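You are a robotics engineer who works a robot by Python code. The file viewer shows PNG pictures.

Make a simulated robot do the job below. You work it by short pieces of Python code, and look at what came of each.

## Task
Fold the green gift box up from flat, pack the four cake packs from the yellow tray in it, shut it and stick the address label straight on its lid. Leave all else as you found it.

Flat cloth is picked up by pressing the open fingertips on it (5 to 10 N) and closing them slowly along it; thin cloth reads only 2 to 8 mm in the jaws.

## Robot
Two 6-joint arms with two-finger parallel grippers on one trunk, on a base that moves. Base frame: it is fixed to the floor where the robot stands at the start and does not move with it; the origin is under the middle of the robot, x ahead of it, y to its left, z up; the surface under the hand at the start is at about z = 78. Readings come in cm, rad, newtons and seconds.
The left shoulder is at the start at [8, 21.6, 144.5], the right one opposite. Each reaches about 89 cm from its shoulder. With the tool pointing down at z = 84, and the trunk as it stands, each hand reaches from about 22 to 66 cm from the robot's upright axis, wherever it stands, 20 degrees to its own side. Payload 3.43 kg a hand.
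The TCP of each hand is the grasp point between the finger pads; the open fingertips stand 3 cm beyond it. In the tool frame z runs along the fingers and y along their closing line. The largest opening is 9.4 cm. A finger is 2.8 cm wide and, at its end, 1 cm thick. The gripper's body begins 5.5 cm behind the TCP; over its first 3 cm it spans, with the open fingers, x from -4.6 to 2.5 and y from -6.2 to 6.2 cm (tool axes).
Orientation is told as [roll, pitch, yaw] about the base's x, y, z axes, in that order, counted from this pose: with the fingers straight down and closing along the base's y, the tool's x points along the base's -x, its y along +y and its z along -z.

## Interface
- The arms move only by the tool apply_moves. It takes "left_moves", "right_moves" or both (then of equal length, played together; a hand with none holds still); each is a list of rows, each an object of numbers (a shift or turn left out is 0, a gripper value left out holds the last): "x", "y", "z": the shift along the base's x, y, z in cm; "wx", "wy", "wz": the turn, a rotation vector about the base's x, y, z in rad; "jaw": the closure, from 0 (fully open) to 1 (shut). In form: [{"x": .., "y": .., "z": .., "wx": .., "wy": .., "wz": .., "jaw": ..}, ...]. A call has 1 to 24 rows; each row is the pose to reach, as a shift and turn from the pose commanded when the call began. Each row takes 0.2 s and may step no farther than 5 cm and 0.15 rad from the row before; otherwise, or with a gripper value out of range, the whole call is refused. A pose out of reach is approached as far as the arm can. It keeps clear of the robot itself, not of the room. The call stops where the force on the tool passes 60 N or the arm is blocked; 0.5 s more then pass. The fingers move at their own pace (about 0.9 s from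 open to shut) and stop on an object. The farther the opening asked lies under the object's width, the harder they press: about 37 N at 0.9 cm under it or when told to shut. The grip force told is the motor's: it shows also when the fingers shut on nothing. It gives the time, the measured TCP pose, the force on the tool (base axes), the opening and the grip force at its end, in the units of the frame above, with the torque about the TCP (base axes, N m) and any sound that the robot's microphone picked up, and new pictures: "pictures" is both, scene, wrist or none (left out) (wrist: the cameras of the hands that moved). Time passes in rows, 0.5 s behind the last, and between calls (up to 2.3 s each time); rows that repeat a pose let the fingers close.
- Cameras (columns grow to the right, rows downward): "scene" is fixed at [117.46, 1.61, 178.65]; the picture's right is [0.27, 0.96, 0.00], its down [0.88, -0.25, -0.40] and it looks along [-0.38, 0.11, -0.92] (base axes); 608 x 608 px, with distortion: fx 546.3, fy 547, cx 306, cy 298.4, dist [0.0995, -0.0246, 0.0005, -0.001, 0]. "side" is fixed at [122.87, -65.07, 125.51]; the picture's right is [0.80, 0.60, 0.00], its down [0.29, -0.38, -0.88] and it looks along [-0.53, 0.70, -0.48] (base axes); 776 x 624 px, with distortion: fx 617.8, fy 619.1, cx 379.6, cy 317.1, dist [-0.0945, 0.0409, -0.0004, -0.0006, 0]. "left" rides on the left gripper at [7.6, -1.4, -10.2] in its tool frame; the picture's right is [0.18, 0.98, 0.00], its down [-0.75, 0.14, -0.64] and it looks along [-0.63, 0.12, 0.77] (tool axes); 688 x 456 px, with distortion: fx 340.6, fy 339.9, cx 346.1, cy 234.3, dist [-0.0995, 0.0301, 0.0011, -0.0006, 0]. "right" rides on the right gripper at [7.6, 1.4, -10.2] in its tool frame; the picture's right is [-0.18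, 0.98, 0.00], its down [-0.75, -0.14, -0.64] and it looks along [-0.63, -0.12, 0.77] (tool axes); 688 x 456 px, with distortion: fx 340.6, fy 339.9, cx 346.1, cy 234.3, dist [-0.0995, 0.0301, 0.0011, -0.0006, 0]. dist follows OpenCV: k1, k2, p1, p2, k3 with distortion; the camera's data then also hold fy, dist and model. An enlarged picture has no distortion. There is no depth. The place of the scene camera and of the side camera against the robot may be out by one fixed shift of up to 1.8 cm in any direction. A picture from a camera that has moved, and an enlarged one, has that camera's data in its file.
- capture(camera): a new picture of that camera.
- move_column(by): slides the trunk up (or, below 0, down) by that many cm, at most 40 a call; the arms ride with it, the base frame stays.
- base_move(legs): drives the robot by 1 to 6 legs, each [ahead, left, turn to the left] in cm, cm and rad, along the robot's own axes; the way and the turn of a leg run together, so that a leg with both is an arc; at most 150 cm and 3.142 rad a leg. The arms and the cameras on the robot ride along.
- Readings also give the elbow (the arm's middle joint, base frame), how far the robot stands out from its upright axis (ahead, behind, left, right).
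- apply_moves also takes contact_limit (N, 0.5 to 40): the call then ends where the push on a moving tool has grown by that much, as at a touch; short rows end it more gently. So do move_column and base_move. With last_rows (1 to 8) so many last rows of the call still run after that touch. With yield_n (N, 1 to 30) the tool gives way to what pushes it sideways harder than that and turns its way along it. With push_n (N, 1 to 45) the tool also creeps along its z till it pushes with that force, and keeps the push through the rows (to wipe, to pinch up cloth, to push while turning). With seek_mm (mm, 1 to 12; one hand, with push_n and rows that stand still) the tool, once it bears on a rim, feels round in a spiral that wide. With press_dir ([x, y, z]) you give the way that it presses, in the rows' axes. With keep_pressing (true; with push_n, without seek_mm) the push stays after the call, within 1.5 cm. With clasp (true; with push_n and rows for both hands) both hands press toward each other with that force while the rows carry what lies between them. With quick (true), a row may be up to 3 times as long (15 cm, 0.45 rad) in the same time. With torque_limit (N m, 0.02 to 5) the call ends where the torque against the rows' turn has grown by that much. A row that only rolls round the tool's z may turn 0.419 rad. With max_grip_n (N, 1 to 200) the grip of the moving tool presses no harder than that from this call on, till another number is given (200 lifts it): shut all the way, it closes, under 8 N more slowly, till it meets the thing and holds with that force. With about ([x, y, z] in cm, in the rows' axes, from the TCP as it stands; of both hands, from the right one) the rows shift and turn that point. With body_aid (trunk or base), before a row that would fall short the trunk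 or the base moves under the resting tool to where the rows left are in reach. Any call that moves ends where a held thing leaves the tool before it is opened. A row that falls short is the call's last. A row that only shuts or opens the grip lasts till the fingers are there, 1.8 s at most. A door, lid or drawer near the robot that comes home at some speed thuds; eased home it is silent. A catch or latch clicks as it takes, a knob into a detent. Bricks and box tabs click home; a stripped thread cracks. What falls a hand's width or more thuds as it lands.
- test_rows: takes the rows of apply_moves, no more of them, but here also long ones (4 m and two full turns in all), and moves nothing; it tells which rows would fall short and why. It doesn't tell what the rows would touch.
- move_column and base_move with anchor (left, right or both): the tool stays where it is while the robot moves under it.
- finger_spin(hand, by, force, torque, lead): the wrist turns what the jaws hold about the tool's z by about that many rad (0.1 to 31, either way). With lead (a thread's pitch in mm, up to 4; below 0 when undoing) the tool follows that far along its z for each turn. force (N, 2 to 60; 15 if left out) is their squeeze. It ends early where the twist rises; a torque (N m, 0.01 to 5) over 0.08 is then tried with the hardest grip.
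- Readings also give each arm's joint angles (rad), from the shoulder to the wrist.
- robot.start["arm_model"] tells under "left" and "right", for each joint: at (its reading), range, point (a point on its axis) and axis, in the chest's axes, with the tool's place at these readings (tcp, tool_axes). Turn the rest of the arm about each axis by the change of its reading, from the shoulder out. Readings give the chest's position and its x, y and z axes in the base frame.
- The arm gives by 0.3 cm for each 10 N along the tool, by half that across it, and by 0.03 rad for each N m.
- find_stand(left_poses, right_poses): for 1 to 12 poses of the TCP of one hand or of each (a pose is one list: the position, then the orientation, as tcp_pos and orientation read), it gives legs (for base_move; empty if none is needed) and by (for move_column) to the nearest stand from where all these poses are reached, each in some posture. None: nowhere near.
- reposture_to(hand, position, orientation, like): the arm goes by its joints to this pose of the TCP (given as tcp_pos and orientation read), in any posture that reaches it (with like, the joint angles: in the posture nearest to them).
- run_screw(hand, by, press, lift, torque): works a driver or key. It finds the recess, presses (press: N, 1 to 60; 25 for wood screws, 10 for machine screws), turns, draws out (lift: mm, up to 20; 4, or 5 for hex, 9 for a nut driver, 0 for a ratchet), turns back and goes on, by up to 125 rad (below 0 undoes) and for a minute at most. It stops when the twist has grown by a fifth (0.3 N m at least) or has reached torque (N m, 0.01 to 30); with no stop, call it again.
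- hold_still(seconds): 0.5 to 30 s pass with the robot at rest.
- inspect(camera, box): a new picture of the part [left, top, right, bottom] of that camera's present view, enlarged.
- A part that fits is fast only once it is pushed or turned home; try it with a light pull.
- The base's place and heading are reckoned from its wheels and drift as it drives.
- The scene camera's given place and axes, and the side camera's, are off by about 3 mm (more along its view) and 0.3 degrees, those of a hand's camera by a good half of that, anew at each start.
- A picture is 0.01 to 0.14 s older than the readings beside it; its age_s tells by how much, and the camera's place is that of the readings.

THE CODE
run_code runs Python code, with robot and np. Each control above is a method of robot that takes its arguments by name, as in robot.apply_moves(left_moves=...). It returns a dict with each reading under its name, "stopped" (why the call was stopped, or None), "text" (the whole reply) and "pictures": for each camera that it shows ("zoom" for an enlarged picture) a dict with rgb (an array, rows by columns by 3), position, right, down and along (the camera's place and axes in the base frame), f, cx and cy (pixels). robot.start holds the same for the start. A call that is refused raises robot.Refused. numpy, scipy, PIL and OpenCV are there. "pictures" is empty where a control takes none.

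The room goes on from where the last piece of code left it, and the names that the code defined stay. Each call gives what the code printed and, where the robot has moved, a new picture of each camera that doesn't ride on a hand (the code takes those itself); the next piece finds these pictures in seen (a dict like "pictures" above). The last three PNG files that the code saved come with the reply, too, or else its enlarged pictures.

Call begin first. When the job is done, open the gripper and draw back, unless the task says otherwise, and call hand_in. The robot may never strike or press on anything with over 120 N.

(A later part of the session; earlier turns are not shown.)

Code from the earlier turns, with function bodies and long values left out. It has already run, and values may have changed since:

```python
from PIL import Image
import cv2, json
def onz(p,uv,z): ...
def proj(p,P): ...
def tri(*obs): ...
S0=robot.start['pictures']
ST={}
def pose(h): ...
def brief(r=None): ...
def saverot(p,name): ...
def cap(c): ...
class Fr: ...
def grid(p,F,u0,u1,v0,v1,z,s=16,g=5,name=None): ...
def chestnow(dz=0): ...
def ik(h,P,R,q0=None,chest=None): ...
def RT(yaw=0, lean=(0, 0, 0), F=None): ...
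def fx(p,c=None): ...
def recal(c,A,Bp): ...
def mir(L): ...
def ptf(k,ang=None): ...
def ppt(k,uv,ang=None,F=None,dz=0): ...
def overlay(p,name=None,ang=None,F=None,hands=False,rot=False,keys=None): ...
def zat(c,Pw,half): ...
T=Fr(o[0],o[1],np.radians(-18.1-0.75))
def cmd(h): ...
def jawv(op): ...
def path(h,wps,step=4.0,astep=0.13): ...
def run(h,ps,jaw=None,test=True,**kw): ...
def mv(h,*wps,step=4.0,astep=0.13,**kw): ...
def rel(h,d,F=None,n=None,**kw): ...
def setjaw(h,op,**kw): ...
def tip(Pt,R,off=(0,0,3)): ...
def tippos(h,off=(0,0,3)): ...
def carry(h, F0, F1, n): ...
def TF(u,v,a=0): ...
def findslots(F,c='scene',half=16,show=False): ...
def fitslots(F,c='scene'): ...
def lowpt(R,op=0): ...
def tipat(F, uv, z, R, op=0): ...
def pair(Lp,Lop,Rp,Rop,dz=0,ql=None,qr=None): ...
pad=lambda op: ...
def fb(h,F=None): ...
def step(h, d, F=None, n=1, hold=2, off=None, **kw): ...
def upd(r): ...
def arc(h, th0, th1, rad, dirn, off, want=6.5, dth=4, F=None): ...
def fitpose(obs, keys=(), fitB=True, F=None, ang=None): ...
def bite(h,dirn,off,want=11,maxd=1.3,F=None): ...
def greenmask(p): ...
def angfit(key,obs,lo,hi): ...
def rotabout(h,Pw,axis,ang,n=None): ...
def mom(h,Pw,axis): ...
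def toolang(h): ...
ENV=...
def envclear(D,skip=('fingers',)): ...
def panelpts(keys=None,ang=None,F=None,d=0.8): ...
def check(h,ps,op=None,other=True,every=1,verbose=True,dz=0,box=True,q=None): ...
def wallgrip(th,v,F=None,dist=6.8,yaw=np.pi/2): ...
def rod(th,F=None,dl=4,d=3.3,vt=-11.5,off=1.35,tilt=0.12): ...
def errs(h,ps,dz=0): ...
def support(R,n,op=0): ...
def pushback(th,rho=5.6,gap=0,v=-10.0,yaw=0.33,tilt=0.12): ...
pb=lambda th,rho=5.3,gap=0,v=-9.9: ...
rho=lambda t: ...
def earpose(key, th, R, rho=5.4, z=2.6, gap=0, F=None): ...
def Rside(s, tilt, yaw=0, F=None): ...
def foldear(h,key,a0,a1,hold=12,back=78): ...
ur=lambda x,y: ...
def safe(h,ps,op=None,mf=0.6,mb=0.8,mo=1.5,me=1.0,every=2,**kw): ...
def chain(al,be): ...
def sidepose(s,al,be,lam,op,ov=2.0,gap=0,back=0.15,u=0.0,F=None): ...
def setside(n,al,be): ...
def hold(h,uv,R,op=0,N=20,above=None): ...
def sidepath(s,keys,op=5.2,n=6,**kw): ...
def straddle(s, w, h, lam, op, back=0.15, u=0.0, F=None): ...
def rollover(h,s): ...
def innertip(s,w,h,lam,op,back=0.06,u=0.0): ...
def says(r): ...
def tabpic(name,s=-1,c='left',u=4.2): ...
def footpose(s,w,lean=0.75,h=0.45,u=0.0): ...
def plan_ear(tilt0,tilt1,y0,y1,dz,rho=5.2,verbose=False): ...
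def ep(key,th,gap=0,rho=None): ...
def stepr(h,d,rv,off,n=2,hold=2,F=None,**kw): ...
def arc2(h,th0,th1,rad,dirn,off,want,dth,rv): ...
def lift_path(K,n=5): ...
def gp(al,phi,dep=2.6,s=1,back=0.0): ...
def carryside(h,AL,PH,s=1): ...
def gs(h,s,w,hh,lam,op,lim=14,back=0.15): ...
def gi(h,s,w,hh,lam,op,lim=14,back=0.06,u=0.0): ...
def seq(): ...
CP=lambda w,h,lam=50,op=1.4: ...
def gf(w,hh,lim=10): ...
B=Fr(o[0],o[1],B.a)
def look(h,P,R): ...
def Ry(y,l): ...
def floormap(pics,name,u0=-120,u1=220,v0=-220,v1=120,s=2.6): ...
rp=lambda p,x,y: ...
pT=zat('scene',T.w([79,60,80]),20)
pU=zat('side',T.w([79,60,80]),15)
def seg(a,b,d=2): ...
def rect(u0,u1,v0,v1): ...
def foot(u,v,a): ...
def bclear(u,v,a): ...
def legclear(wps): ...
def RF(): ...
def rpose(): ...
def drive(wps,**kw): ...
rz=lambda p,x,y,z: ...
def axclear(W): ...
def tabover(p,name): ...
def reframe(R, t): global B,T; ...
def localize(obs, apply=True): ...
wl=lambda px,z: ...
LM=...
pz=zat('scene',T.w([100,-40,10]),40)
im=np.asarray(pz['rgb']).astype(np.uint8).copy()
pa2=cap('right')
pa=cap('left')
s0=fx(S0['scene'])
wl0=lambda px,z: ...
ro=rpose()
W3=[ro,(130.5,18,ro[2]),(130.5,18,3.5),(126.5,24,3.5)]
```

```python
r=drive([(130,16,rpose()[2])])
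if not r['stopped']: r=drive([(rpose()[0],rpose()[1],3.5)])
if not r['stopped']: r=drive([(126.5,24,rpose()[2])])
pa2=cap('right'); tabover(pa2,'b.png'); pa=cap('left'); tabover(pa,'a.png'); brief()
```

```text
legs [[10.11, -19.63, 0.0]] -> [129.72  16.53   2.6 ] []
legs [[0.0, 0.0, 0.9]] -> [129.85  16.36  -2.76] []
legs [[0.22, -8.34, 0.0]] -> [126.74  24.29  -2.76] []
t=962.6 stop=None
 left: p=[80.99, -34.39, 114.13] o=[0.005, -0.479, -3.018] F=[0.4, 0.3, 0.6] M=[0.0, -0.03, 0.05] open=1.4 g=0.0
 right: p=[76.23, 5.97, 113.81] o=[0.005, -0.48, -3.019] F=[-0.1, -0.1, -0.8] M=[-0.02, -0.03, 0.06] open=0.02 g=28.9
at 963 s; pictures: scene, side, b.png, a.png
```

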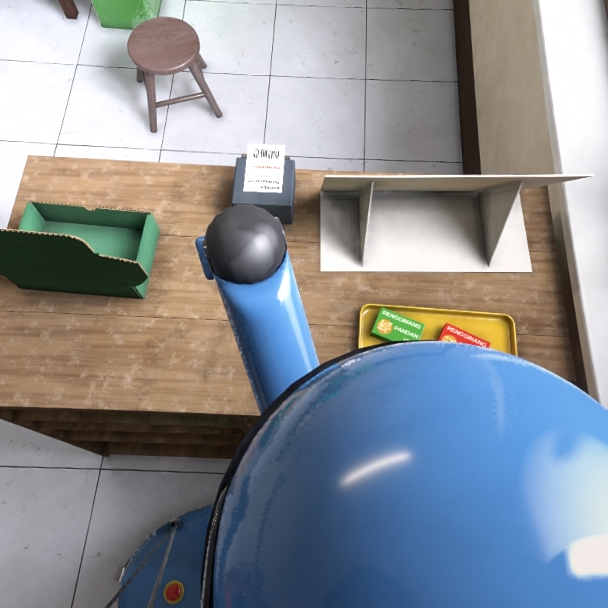

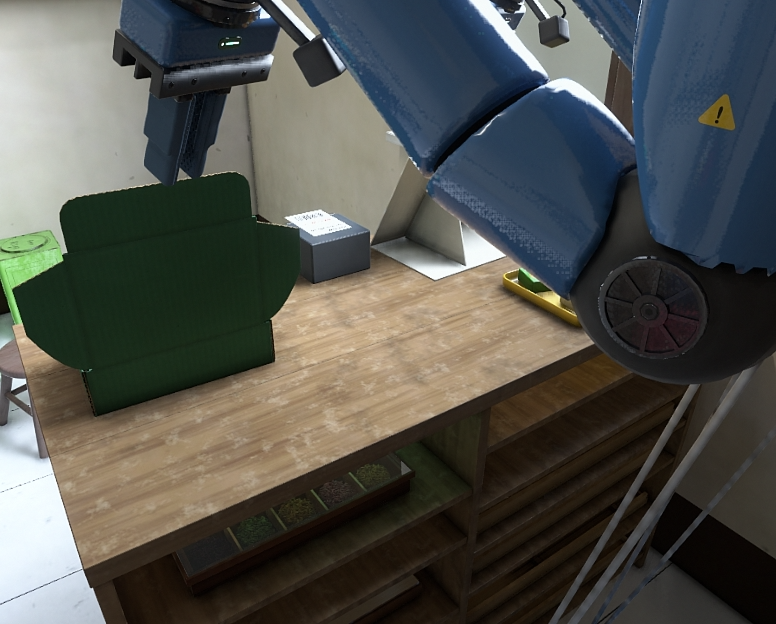

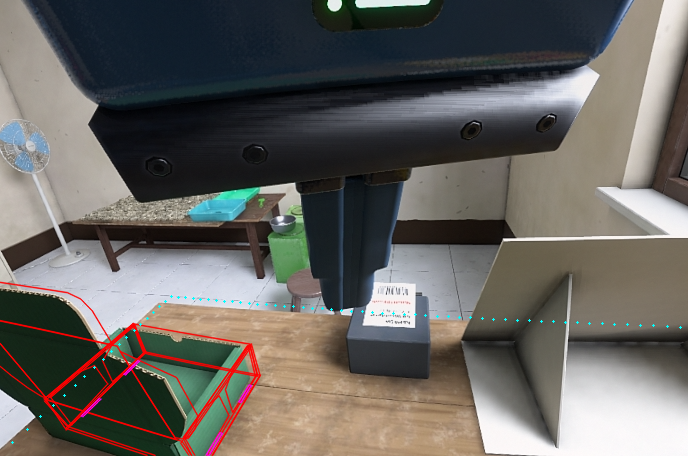

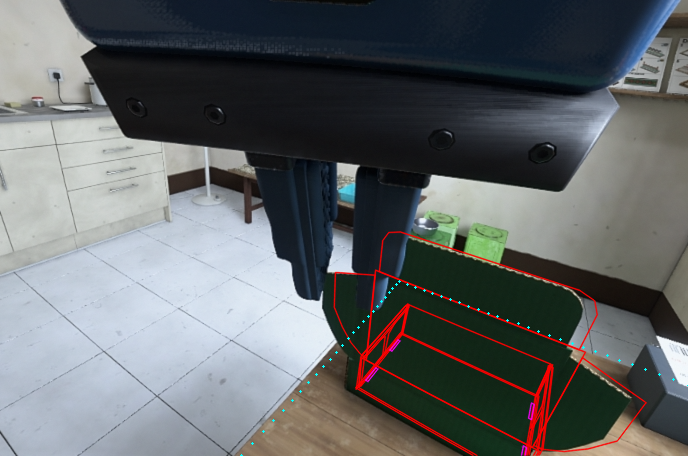

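```python
localize([(pa2,LM['plate'],(485,453)),(pa2,LM['btop'],(503,238)),(pa2,LM['tNR'],(160,303)),(pa,T.l(B.w([7.8,-12,78])),(346,388)),(pa,T.l(ppt('dustR',(26.5,-16.25))[0]),(323,272)),(pa,T.l(ppt('dustL',(26.5,16.25))[0]),(633,400))])
tabover(pa2,'b.png')
PK={'pandan':(75.4,53.8,68.6),'bawang':(84.3,54.2,83.5),'terasi':(78.2,65.4,65.7),'manis':(86.05,68.15,89.5)}
STG=[(61.5,19),(61.5,28),(71.5,19),(71.5,28)]
for dz in (-8,-12,-16,-20):
    out=[]
    for k,(u,v,a) in PK.items():
        e=[ik('right',T.w([u,v,z]),RT(np.radians(a),(0,0,0),T),None,chestnow(dz)) for z in (82,91)]; out.append((k,round(max(x[1] for x in e),1),e[0][0][[0,1,5,6]].round(1).tolist()))
    print(dz,out)
    print('   ',[round(max(ik('right',T.w([u,v,z]),RT(np.pi,(0,0,0),T),None,chestnow(dz))[1] for z in (81.5,89)),1) for u,v in STG])
```

```text
drift [-0.12  0.61] 1.69 deg; px res [-2.6  0.3 -5.3  0.5  0.7  3.1  2.5 -1.5  0.4 -0.9  1.8  2. ]
robot in T [126.99  23.73  -2.79]
-8 [('pandan', 0.0, [0.7, 0.1, -1.6, 1.6]), ('bawang', 0.0, [0.8, -0.1, -1.6, 1.3]), ('terasi', 0.0, [1.0, 0.2, -1.6, 1.4]), ('manis', 0.0, [1.2, 0.0, -1.6, 0.8])]
    [0.0, 0.0, 0.0, 0.0]
-12 [('pandan', 0.0, [0.7, 0.1, -1.7, 1.6]), ('bawang', 0.2, [0.8, -0.2, -1.7, 1.3]), ('terasi', 0.0, [1.0, 0.2, -1.7, 1.4]), ('manis', 0.0, [1.2, 0.0, -1.7, 0.8])]
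    [0.0, 0.0, 0.0, 0.0]
-16 [('pandan', 1.9, [0.7, 0.1, -1.8, 1.6]), ('bawang', 2.3, [0.8, -0.1, -1.9, 1.3]), ('terasi', 1.6, [1.0, 0.2, -1.8, 1.4]), ('manis', 2.1, [1.2, 0.0, -1.8, 0.8])]
    [0.0, 0.0, 0.0, 0.1]
-20 [('pandan', 4.1, [0.7, 0.1, -2.0, 1.6]), ('bawang', 4.5, [0.8, -0.1, -2.0, 1.3]), ('terasi', 3.8, [1.0, 0.2, -1.9, 1.4]), ('manis', 4.3, [1.2, 0.1, -2.0, 0.8])]
    [0.0, 0.0, 1.6, 2.4]
at 963 s; pictures: b.png
```

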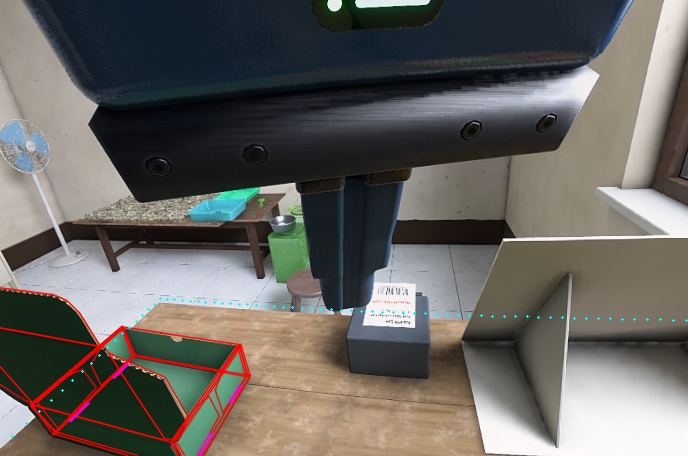

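```python
ENV['tray']=((70.5,90.5),(45.5,75),(78,81.2)); ENV['sill']=((0,160),(83,100),(78,92)); ENV['wall']=((0,170),(91,100),(0,250))
r=upd(robot.move_column(by=-9)); print(ST['chest position'],T.l(pose('left')[0]))
setjaw('right',7.2,max_grip_n=12)
Rp=RT(np.radians(68.6),(0,0,0),T)
ps=path('right',[(T.w([80,40,97]),Ry(2.5,0.25)),(T.w([77,46,91]),Rp)],astep=0.14); r=safe('right',ps+[ps[-1]]*2,op=7.2)
q1=cap('right'); saverot(q1,'a.png')
grid(q1,T,64,96,44,80,81,s=22,name='b.png');
```

```text
[123.33, -9.24, 140.51] [ 91.36 -10.83 105.15]
right n=20 ik 0.0 | other (30.4, 'body', 'body', 0) | env (6.8, 'fingers', 'tray', 18) | box (21.1, 'body', 'dustL', 0) | fingers (16.4, 'f', 'dustL', 0) | q [ 0.5   0.01  0.    1.9  -0.   -1.91  1.81]
at 970 s; pictures: scene, side, a.png, b.png
```

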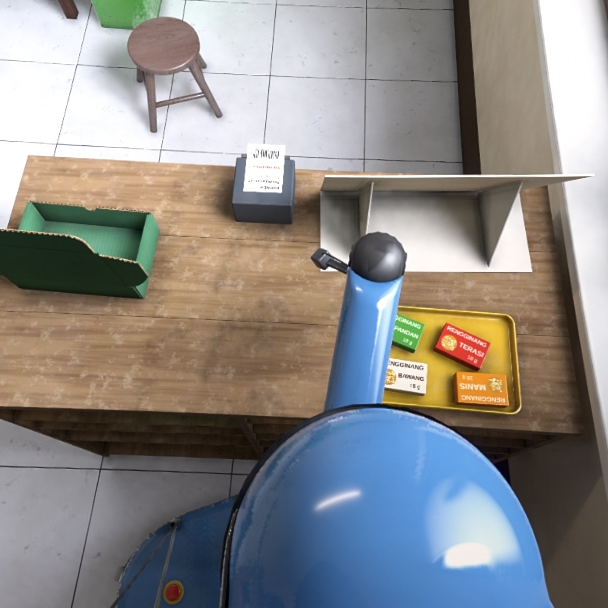

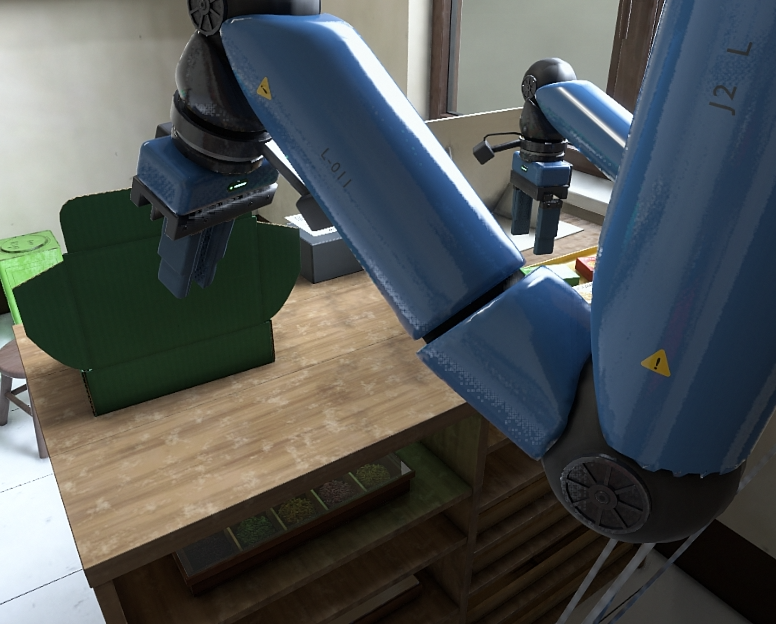

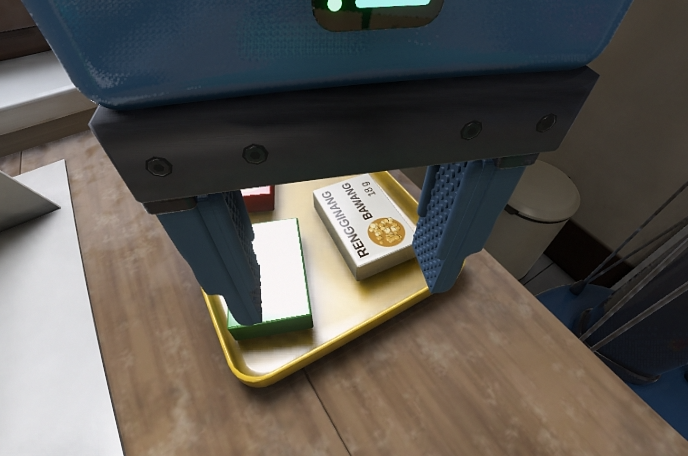

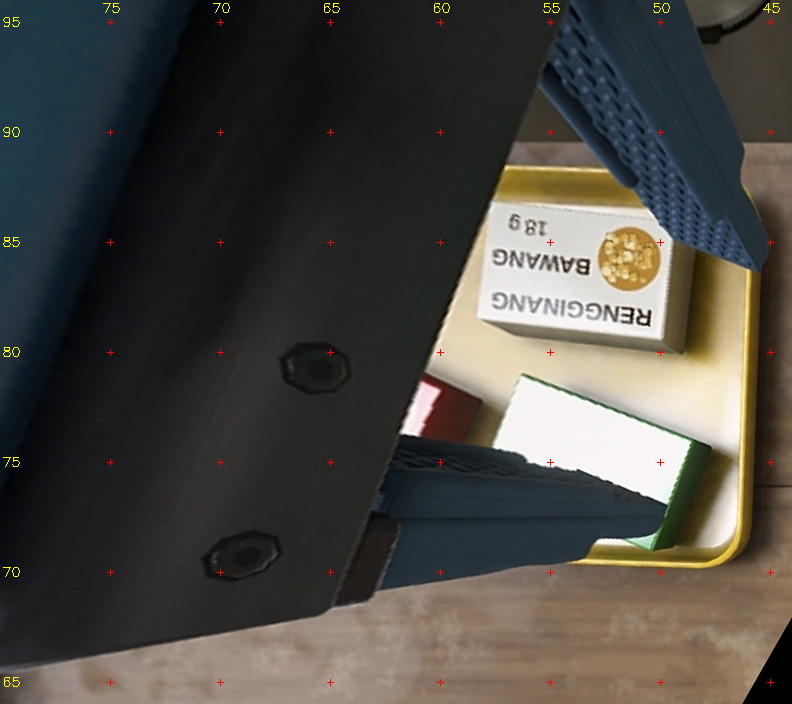

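```python
T0=Fr(0.67,0.56,np.radians(-18.85))
cT={'pandan':[(160,184),(288,232),(260,308),(130,257)],'bawang':[(156,328),(296,348),(289,436),(144,413)],'terasi':[(350,228),(478,287),(447,360),(317,298)],'manis':[(379,370),(522,377),(527,466),(383,459)]}
cU={'pandan':[(115,294),(282,279),(339,325),(168,345)],'bawang':[(269,373),(415,335),(507,383),(360,425)],'terasi':[(327,256),(490,244),(546,288),(378,300)],'manis':[(505,317),(620,274),(722,315),(608,358)]}
PC={}
for k in cT:
    X=np.array([T0.l(tri((pT,a),(pU,b))[0]) for a,b in zip(cT[k],cU[k])]); PC[k]=X
    L=(X[1]-X[0]+X[2]-X[3])/2; Wd=(X[3]-X[0]+X[2]-X[1])/2
    print(k,X.mean(0).round(2),'L',np.linalg.norm(L).round(2),'W',np.linalg.norm(Wd).round(2),'ang',np.degrees(np.arctan2(L[1],L[0])).round(1),X[:,2].round(2))
    PK[k]=(X.mean(0)[0],X.mean(0)[1],np.degrees(np.arctan2(L[1],L[0])))
print('bottom',T0.l(tri((pT,(281,442)),(pU,(500,420)))[0]), T0.l(tri((pT,(141,418)),(pU,(354,466)))[0]))
print('rim',[T0.l(onz(pT,px,80.0))[0].round(1) for px in [(200,178),(300,184),(450,489),(500,492),(555,350),(558,420),(92,350)]])
print('rim z',T0.l(tri((pT,(100,187)),(pU,(59,318)))[0]))
pz=robot.inspect(camera='right',box=[250,50,500,300])['pictures']['zoom']; saverot(pz,'a.png'); print(pz['rgb'].shape)
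```

```text
pandan [75.16 53.67 80.51] L 8.72 W 5.5 ang 69.7 [80.61 80.45 80.5  80.49]
bawang [84.06 54.18 80.44] L 8.83 W 5.57 ang 83.6 [80.48 80.4  80.38 80.51]
terasi [77.92 65.46 80.55] L 8.65 W 5.42 ang 64.8 [80.51 80.56 80.55 80.57]
manis [85.81 68.26 80.47] L 8.76 W 5.54 ang 89.3 [80.43 80.47 80.45 80.55]
bottom [87.34 58.1  78.62] [86.21 49.5  78.49]
rim [array([70.5, 53.3, 80. ]), array([70.6, 59.9, 80. ]), array([90.2, 67.9, 80. ]), array([90.3, 70.9, 80. ]), array([81.3, 75.2, 80. ]), array([85.7, 74.9, 80. ]), array([82.4, 46.3, 80. ])]
rim z [71.37 46.66 80.48]
(452, 688, 3)
at 970 s; pictures: a.png
```

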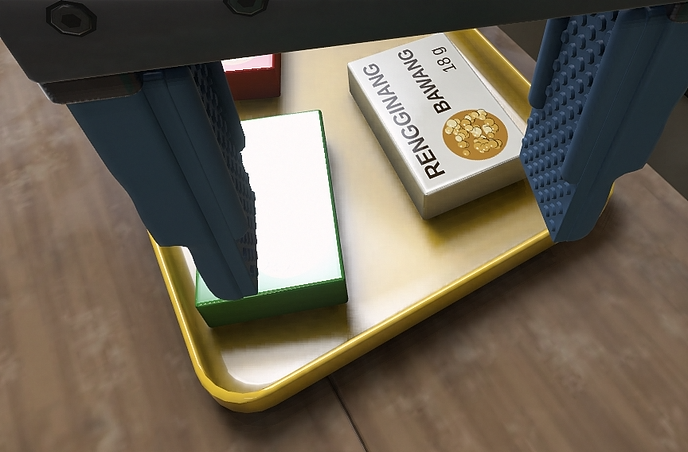

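```python
for k in PC: PC[k][:,2]=80.5
localize([(pz,PC['bawang'][0],(425,197+4)),(pz,PC['bawang'][1],(348,63+4)),(pz,PC['pandan'][2],(322,110+4)),(pz,PC['pandan'][3],(346,280+4)),(pz,PC['pandan'][0],(196,305+4))])
def packc(u,v,a,z=80.5):
    a=np.radians(a); e=np.array([np.cos(a),np.sin(a),0]); n=np.array([-e[1],e[0],0]); c=np.array([u,v,z])
    return np.array([c-4.37*e+2.75*n,c+4.37*e+2.75*n,c+4.37*e-2.75*n,c-4.37*e-2.75*n])
def packover(p,name,packs,F=None,ghost=None):
    F=F or T; im=overlay(p,hands=True,keys=['base']).copy()
    for pk in packs:
        uv=proj(p,F.w(packc(*pk))); cv2.polylines(im,[np.round(uv*16).astype(np.int32)],True,(255,0,255),1,cv2.LINE_AA,4)
    if ghost:
        P,R=pose(ghost[0]); o=ST[ghost[0]+'_opening']/2; dz=ghost[1]-(P[2]-3)
        for s in (1,-1):
            uv=proj(p,np.array([(-1.15,s*o,3),(1.15,s*o,3),(1.15,s*(o+1),3),(-1.15,s*(o+1),3)])@R.T+P+[0,0,dz]); cv2.polylines(im,[np.round(uv*16).astype(np.int32)],True,(0,255,255),1,cv2.LINE_AA,4)
    Image.fromarray(np.ascontiguousarray(im[::-1,::-1] if p['position'][2]<124 else im)).save(name)
def above(k,z,sh=0,F=None,side=0):
    u,v,a=PK[k] if isinstance(k,str) else k; F=F or T; a=np.radians(a)
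    return F.w([u+sh*np.cos(a)-side*np.sin(a),v+sh*np.sin(a)+side*np.cos(a),z+3]),RT(a,(0,0,0),F)
ps=path('right',[above('bawang',87),above('bawang',82.5)]); r=safe('right',ps+[ps[-1]]*2,op=7.2)
packover(cap('right'),'a.png',PK.values(),ghost=('right',80.5))
```

```text
drift [-0.79 -0.75] -1.05 deg; px res [ 0.3 -0.1 -0.1  1.2 -0.2  0.6  1.2 -0.7 -1.3 -0.4]
robot in T [127.13  24.54  -2.77]
right n=7 ik 0.0 | other (31.3, 'elbow', 'elbow', 4) | env (1.3, 'fingers', 'tray', 4) | box (30.6, 'cam', 'dustL', 0) | fingers (39.0, 'f', 'dustL', 0) | q [ 0.79 -0.14  0.    1.88 -0.   -1.75  1.27]
at 972 s; pictures: scene, side, a.png
```

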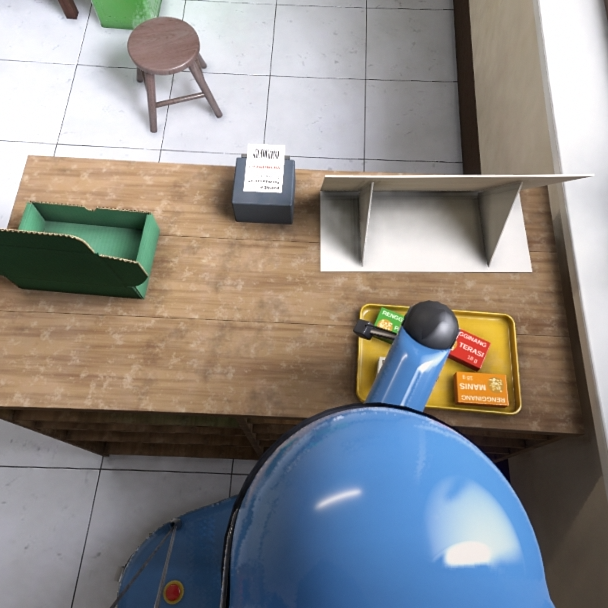

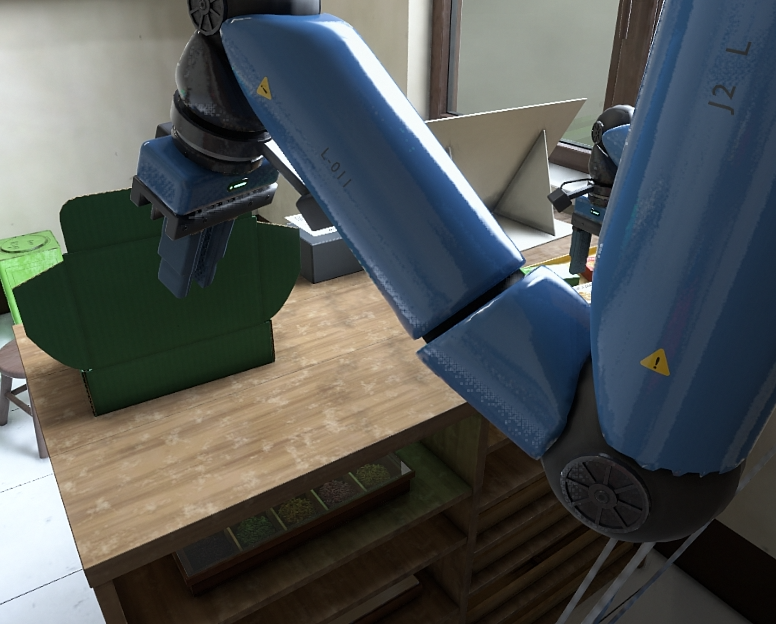

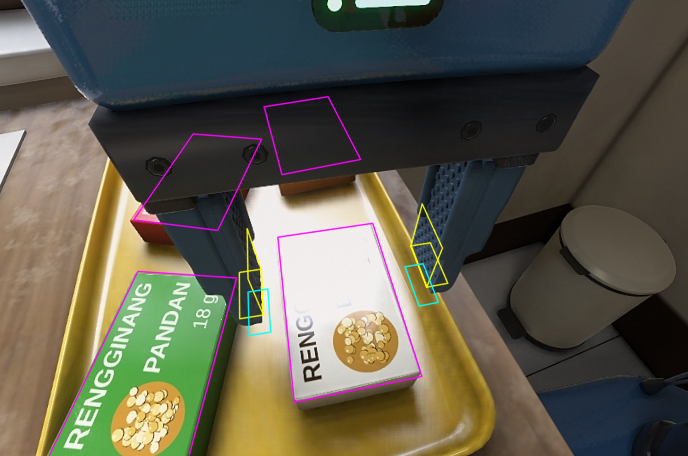

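```python
def pick(h,k,sh=0,side=0,F=None,zt=78.85,N=12):
    ps=path(h,[above(k,zt,sh,F,side)],step=0.6); r=run(h,ps+[ps[-1]]*2,contact_limit=4); print('down',r['stopped'],fb(h,T),round(tippos(h)[2],2))
    if r['stopped']: return False
    setjaw(h,0,max_grip_n=N); upd(robot.hold_still(seconds=0.6)); print('grip',ST[h+'_opening'],ST[h+'_grip_force'],fb(h,T))
    if not 5.0<ST[h+'_opening']<5.9: return False
    r=rel(h,[0,0,5],n=5); print('up',r['stopped'],fb(h,T),ST[h+'_opening']); return not r['stopped']
def put(h,P,R,zt,op=7.2,up=6):
    # P: TCP over the spot; lower until the pack touches
    ps=path(h,[(np.array([P[0],P[1],zt+3+0.7]),R)],step=1.0); r=run(h,ps,contact_limit=5)
    if r['stopped']: print('early',r['stopped']); return False
    r=rel(h,[0,0,-1.4],n=12,contact_limit=2); print('touch',bool(r['stopped']),round(tippos(h)[2],2),fb(h,T))
    setjaw(h,op); upd(robot.hold_still(seconds=0.5)); print(ST[h+'_opening'],fb(h,T))
    r=rel(h,[0,0,up],n=6,contact_limit=4); print('up',r['stopped']); return True
def stage(i):
    P,R=above((STG[i][0],STG[i][1],180),84)
    P0,R0_=cmd('right'); mid=(T.w([77,40,87.5]),RT(np.radians(130),(0,0,0),T))
    ps=path('right',[mid,(P,R)],step=3,astep=0.1); r=safe('right',ps+[ps[-1]]*2,me=2)
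    if r['stopped']: print(r['stopped']); return False
    return put('right',P,R,78.6)
if pick('right','bawang'):
    stage(0); packover(cap('right'),'a.png',[(STG[0][0],STG[0][1],0,80.25)])
```

```text
down None [-0.3  -0.22  0.02] 78.86
grip 5.5 9.9 [0.47 0.46 0.72]
up None [-0.39 -0.1  -0.6 ] 5.5
right n=20 ik 0.0 | other (29.9, 'fore', 'body', 18) | env (2.8, 'fingers', 'tray', 0) | box (6.6, 'cam', 'dustL', 18) | fingers (10.0, 'f', 'outL', 18) | q [-0.04  0.62  0.    0.89  0.   -1.5   0.42]
touch True 78.56 [0.46 1.46 0.8 ]
7.17 [-0.05 -0.22  0.08]
up None
at 992 s; pictures: scene, side, a.png
```

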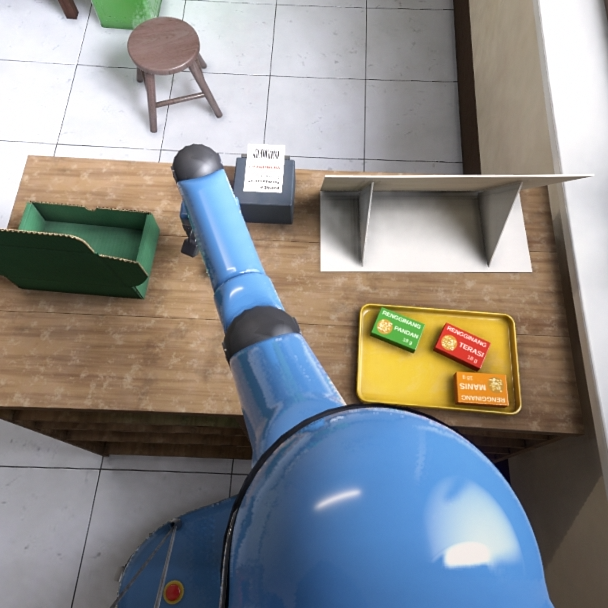

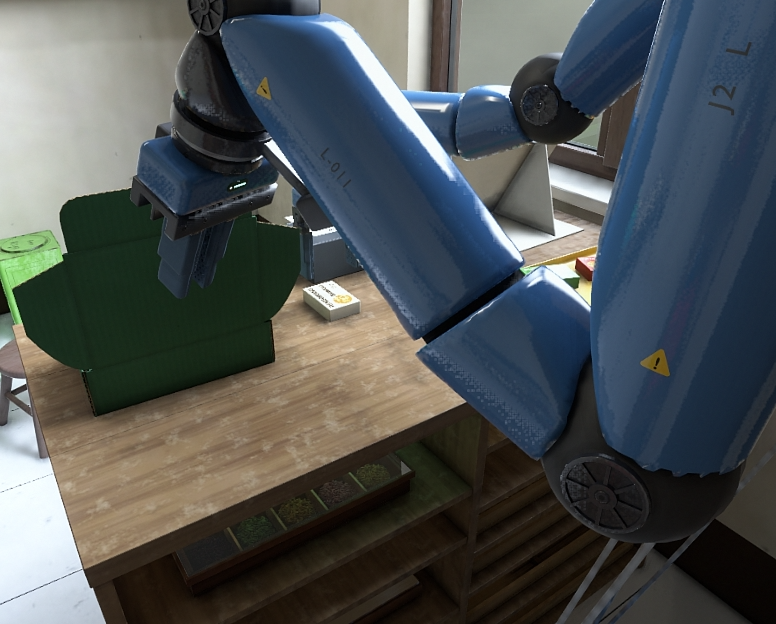

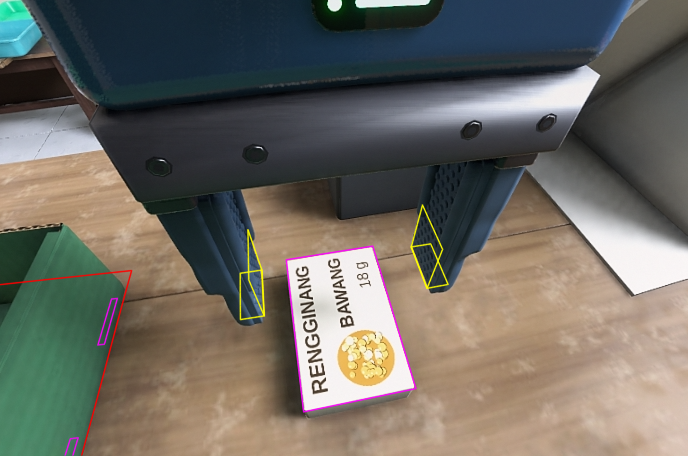

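```python
def totray(k,sh=0,side=0,op=7.2):
    mid=(T.w([77,40,88]),RT(np.radians(130),(0,0,0),T))
    ps=path('right',[mid,above(k,85,sh,None,side),above(k,82.3,sh,None,side)],step=3,astep=0.12); r=safe('right',ps+[ps[-1]]*2,op=op,me=0.9)
    packover(cap('right'),'a.png',PK.values(),ghost=('right',80.2))
def stage(i,sh=0):
    P,R=above((STG[i][0],STG[i][1],180),84,sh)
    mid=(T.w([77,40,87.5]),RT(np.radians(130),(0,0,0),T))
    ps=path('right',[mid,(P,R)],step=3,astep=0.1); r=safe('right',ps+[ps[-1]]*2,me=2)
    if r['stopped']: print(r['stopped']); return False
    return put('right',P,R,78.75,op=7.0)
PK.pop('bawang'); totray('pandan',1.5,-0.15,6.7)
```

```text
right n=21 ik 0.0 | other (30.5, 'cam', 'body', 0) | env (1.1, 'fingers', 'tray', 18) | box (8.1, 'cam', 'dustL', 0) | fingers (10.3, 'f', 'dustL', 0) | q [ 0.73  0.08  0.    1.63 -0.   -1.72  1.57]
at 996 s; pictures: scene, side, a.png
```

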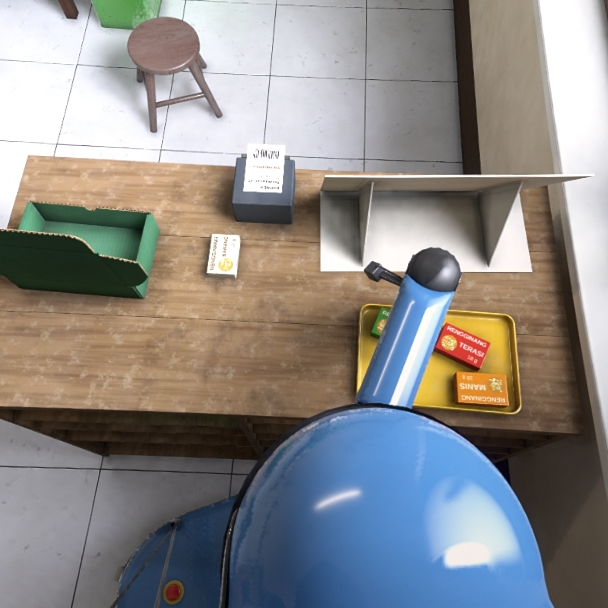

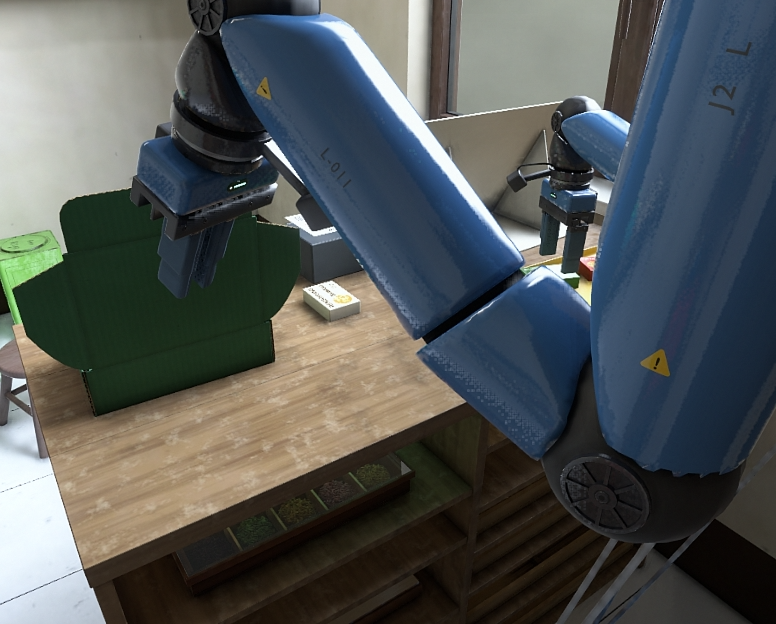

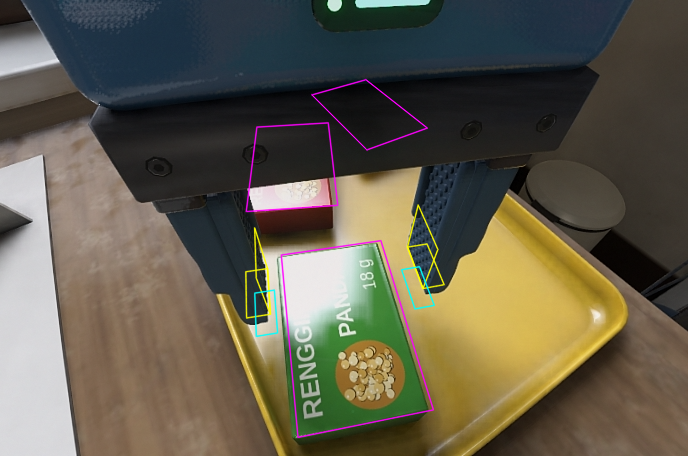

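```python
if pick('right','pandan',1.5,0.1,zt=79.0):
    if stage(1,1.5):
        PK.pop('pandan'); totray('terasi',-0.4,0.2,6.8)
```

```text
down None [-0.14 -0.31 -0.08] 79.2
grip 5.48 10.0 [-0.17  0.08  0.91]
up None [-0.12  0.48 -0.7 ] 5.48
right n=22 ik 0.0 | other (33.2, 'elbow', 'elbow', 10) | env (1.4, 'body', 'board5', 16) | box (15.7, 'cam', 'dustL', 20) | fingers (17.9, 'f', 'dustL', 20) | q [ 0.12  0.55  0.    1.   -0.   -1.55  0.26]
[0.0, 0.0, 0.0, 0.0, 0.0, 0.0, 0.0, 0.0, 0.0, 0.0, 0.0, 0.0, 0.0, 0.0, 0.0, 0.0, 0.0, 0.0, 0.0, 0.0, 0.0, 0.0]
Traceback (most recent call last):
  File "code161", line 2, in <module>
    if stage(1,1.5):
       ~~~~~^^^^^^^
  File "code160", line 8, in stage
    ps=path('right',[mid,(P,R)],step=3,astep=0.1); r=safe('right',ps+[ps[-1]]*2,me=2)
                                                     ~~~~^^^^^^^^^^^^^^^^^^^^^^^^^^^^
  File "code61", line 6, in safe
    print(errs(h,ps)); raise RuntimeError('plan not clear')
                       ^^^^^^^^^^^^^^^^^^^^^^^^^^^^^^^^^^^^
RuntimeError: plan not clear
at 1002 s; pictures: scene, side
```

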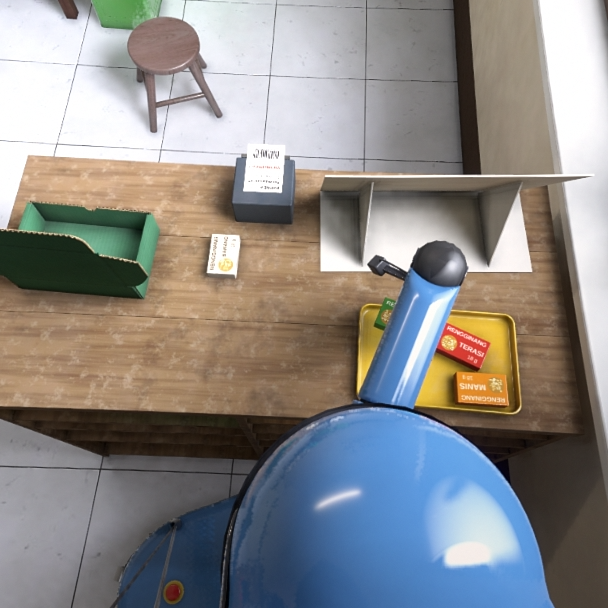

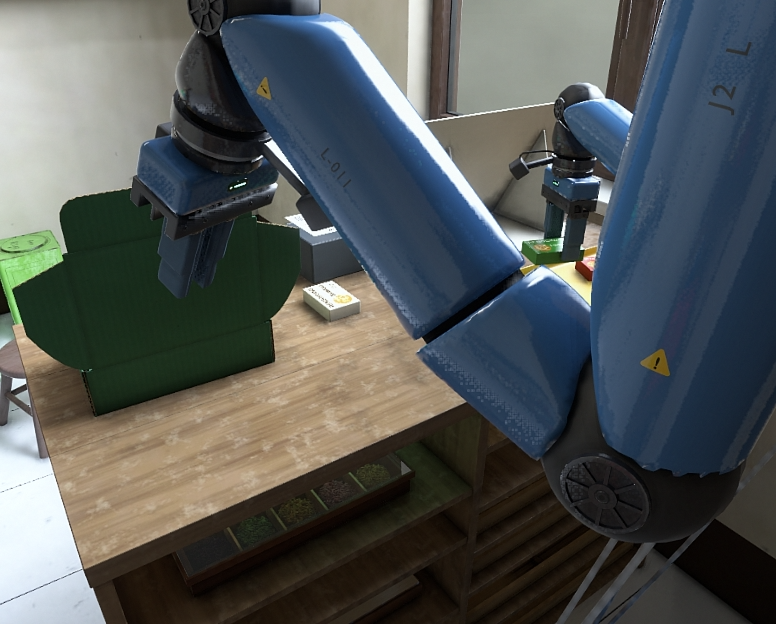

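```python
def stage(i,sh=0):
    P,R=above((STG[i][0],STG[i][1],180),84,sh)
    mid=(T.w([77,40,87.5]),RT(np.radians(130),(0,0,0),T)); mid2=(T.w([72,27.5,87.3]),RT(np.radians(170),(0,0,0),T))
    ps=path('right',[mid,mid2,(P,R)],step=3,astep=0.1); r=safe('right',ps+[ps[-1]]*2,me=2)
    if r['stopped']: print(r['stopped']); return False
    return put('right',P,R,78.85,op=7.0)
def totray(k,sh=0,side=0,op=7.2):
    mid=(T.w([77,40,88]),RT(np.radians(130),(0,0,0),T)); mid2=(T.w([72,27.5,88]),RT(np.radians(170),(0,0,0),T))
    ps=path('right',[mid2,mid,above(k,85,sh,None,side),above(k,82.3,sh,None,side)],step=3,astep=0.12); r=safe('right',ps+[ps[-1]]*2,op=op,me=0.9)
    packover(cap('right'),'a.png',PK.values(),ghost=('right',80.2))
if stage(1,1.5):
    PK.pop('pandan'); totray('terasi',-0.4,0.2,6.8)
```

```text
right n=25 ik 0.0 | other (31.4, 'cam', 'body', 16) | env (3.1, 'fingers', 'tray', 0) | box (13.0, 'body', 'dustL', 18) | fingers (14.4, 'f', 'dustL', 18) | q [ 0.12  0.55  0.    1.   -0.   -1.55  0.26]
touch True 78.68 [ 0.46 -0.6  -0.9 ]
6.98 [-0.07 -0.15 -0.04]
up None
right n=23 ik 0.0 | other (31.5, 'cam', 'body', 4) | env (1.1, 'fingers', 'tray', 20) | box (13.0, 'body', 'dustL', 2) | fingers (13.8, 'f', 'dustL', 2) | q [ 0.97  0.17  0.    1.53 -0.   -1.7   1.41]
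at 1020 s; pictures: scene, side, a.png
```

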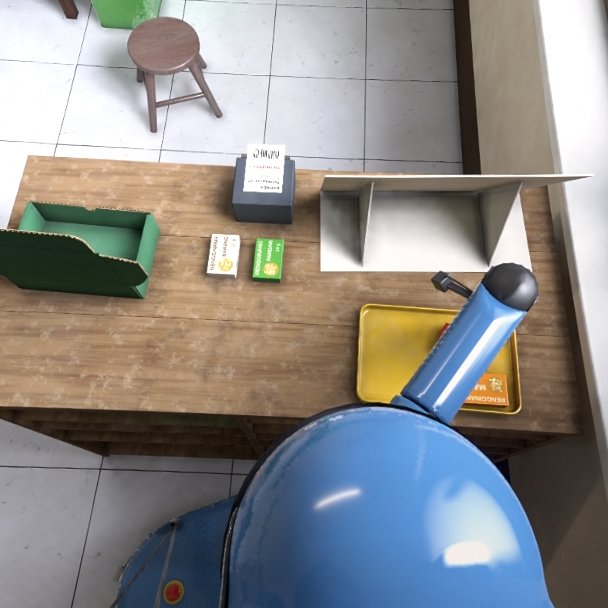

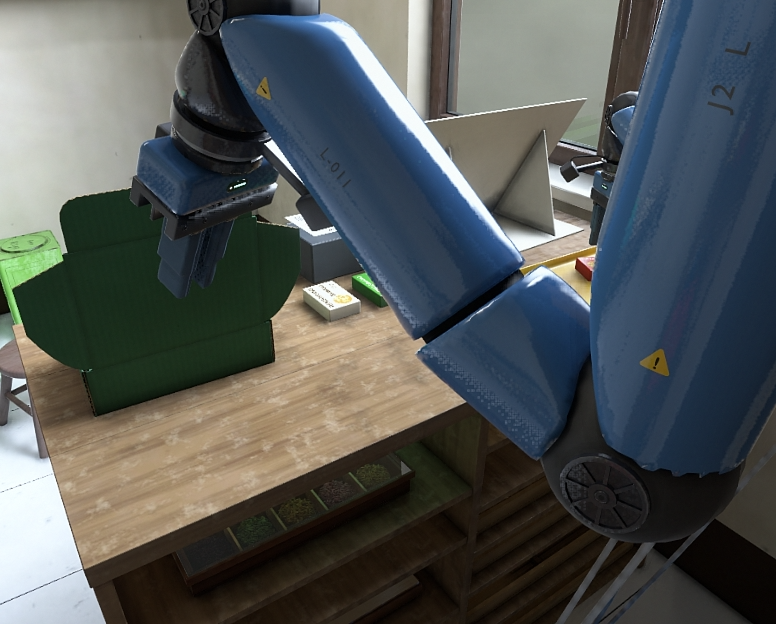

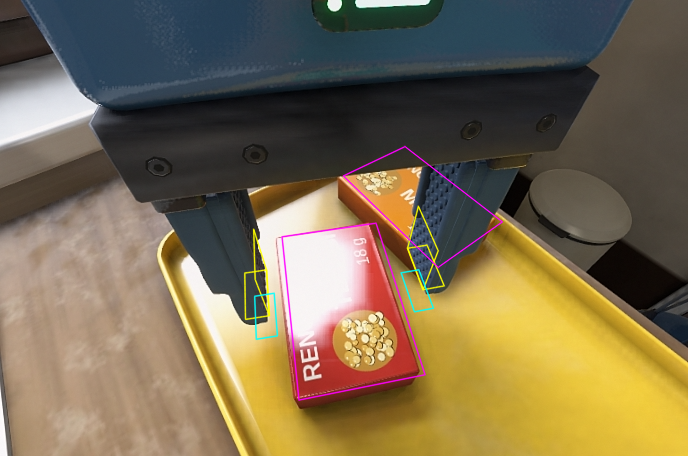

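```python
if pick('right','terasi',-0.4,0.4,zt=78.95):
    if stage(2,-0.4):
        PK.pop('terasi'); totray('manis',0,0.55,6.7)
```

```text
down None [ 0.41  0.05 -0.18] 78.77
grip 5.49 10.6 [ 0.45 -0.48  0.16]
up None [ 0.39  0.1  -0.8 ] 5.49
right n=24 ik 0.0 | other (25.1, 'cam', 'body', 22) | env (2.7, 'fingers', 'tray', 0) | box (4.7, 'body', 'dustL', 22) | fingers (5.9, 'f', 'dustL', 22) | q [-0.14  0.3   0.    1.41  0.   -1.71  0.52]
touch True 78.49 [-0.75  0.12  0.8 ]
6.99 [-0.17 -0.11 -0.28]
up None
right n=22 ik 0.0 | other (26.8, 'cam', 'body', 0) | env (1.1, 'fingers', 'tray', 20) | box (7.5, 'body', 'dustL', 0) | fingers (8.1, 'f', 'dustL', 0) | q [ 1.16  0.05  0.    1.67 -0.   -1.73  0.8 ]
at 1045 s; pictures: scene, side, a.png
```

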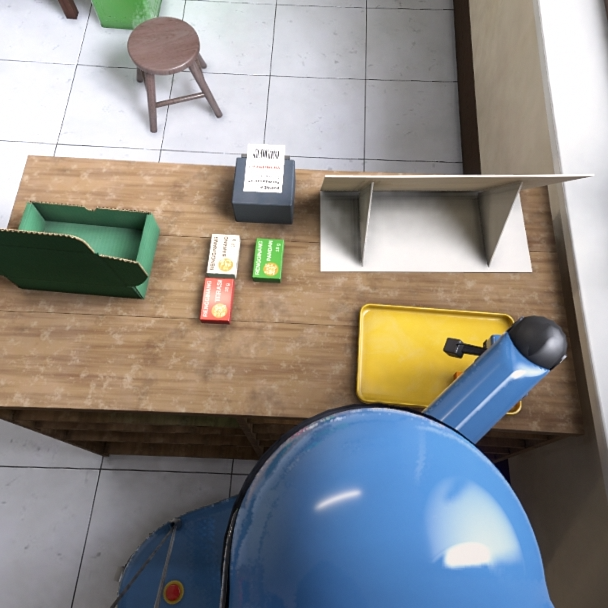

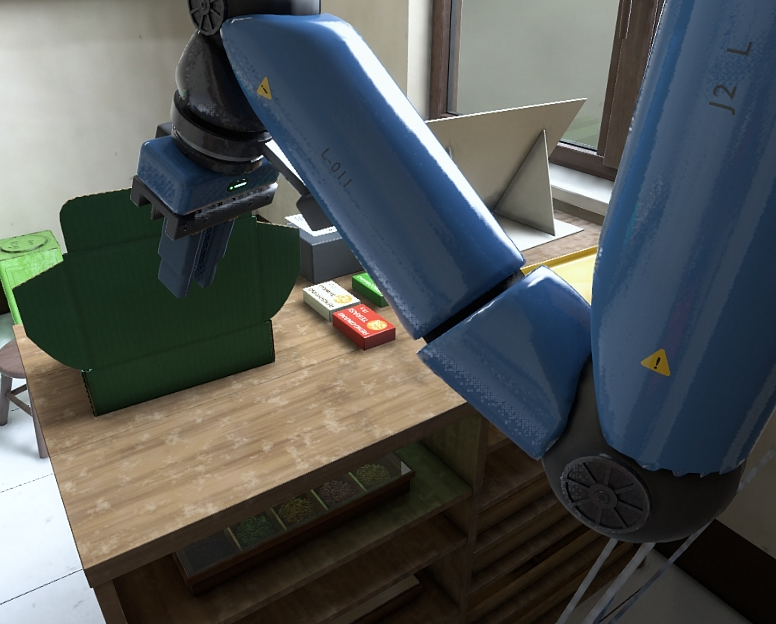

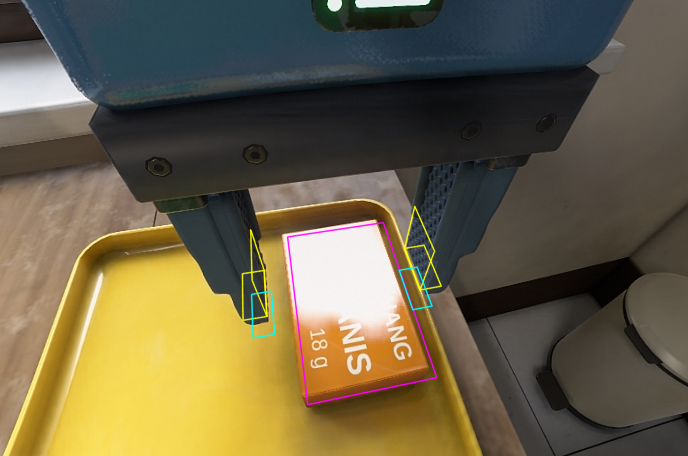

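```python
PK['manis']=(85.55,68.35,89.3); setjaw('right',9.4)
ps=path('right',[above((85.0,68.35,179.3),82.0)],astep=0.12); r=safe('right',ps+[ps[-1]]*2,op=9.4,me=0.7); print(ST['right_opening'])
packover(cap('right'),'a.png',PK.values(),ghost=('right',80.5))
```

```text
right n=16 ik 0.0 | other (37.3, 'elbow', 'elbow', 0) | env (0.8, 'fingers', 'tray', 8) | box (46.7, 'elbow', 'dustL', 0) | fingers (54.7, 'f', 'dustL', 10) | q [ 1.16  0.06  0.    1.66 -0.   -1.72 -0.77]
9.39
at 1049 s; pictures: scene, side, a.png
```

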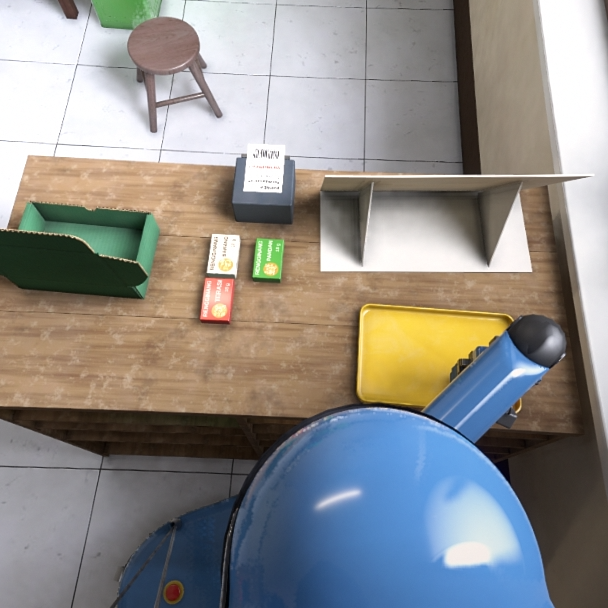

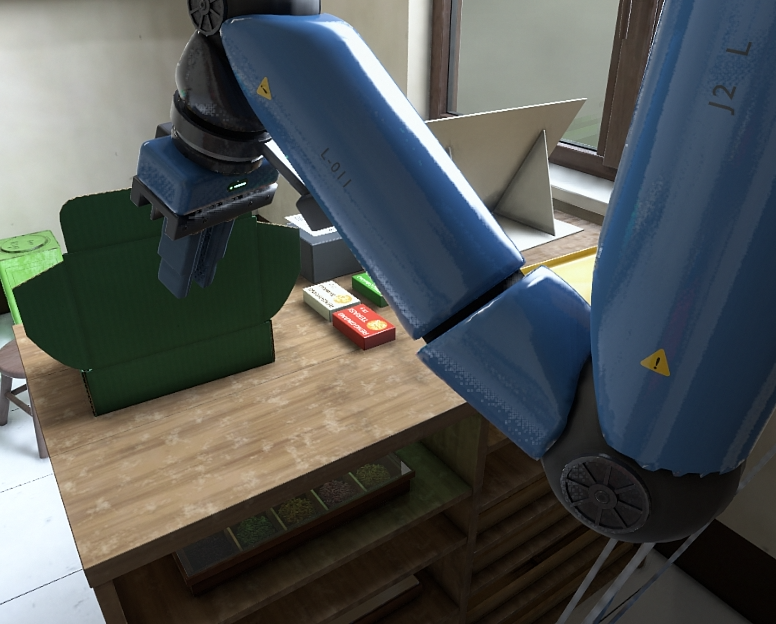

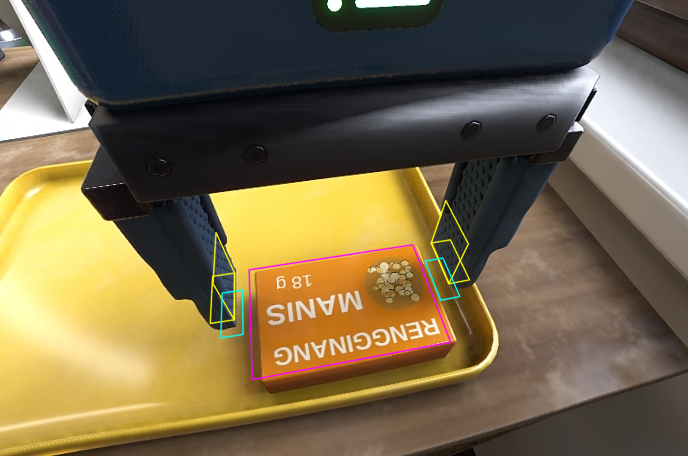

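```python
g=(85.2,68.55,179.3)
ps=path('right',[above(g,81.2)],step=0.5); run('right',ps+[ps[-1]]*2)
ps=path('right',[above(g,79.2)],step=0.25); r=run('right',ps+[ps[-1]]*2,contact_limit=2.5); print(r['stopped'],fb('right',T),tippos('right')[2])
if not r['stopped']:
    setjaw('right',0,max_grip_n=12); upd(robot.hold_still(seconds=0.6)); print('grip',ST['right_opening'],ST['right_grip_force'],fb('right',T))
    if ST['right_opening']>8.3:
        rel('right',[0,0,0.8],n=2); rel('right',[-4.5,-4.0,0],F=T,n=5,contact_limit=3)
        P,R=cmd('right'); put('right',P,R,79.1,op=9.4,up=3.2)
        c_=T.l(P); PK['manis']=(c_[0]+0.4,c_[1],89.3); print(PK)
        ps=path('right',[above('manis',82.3)],astep=0.12); r=safe('right',ps+[ps[-1]]*2,op=9.4,me=0.7); setjaw('right',7.2)
packover(cap('right'),'a.png',PK.values(),ghost=('right',80.5))
```

```text
None [0.37 0.19 0.1 ] 79.28003749984988
grip 8.67 10.2 [ 0.15 -0.2   0.46]
touch True 79.15 [ 0.32 -0.44  1.  ]
9.37 [ 0.11  0.1  -0.15]
up None
{'manis': (np.float64(81.1644756671259), np.float64(64.45496717359227), 89.3)}
right n=16 ik 0.0 | other (37.5, 'elbow', 'elbow', 10) | env (1.1, 'fingers', 'tray', 10) | box (45.7, 'cam', 'dustL', 12) | fingers (50.0, 'f', 'dustL', 2) | q [ 1.01  0.07  0.    1.65 -0.   -1.72  0.95]
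at 1068 s; pictures: scene, side, a.png
```

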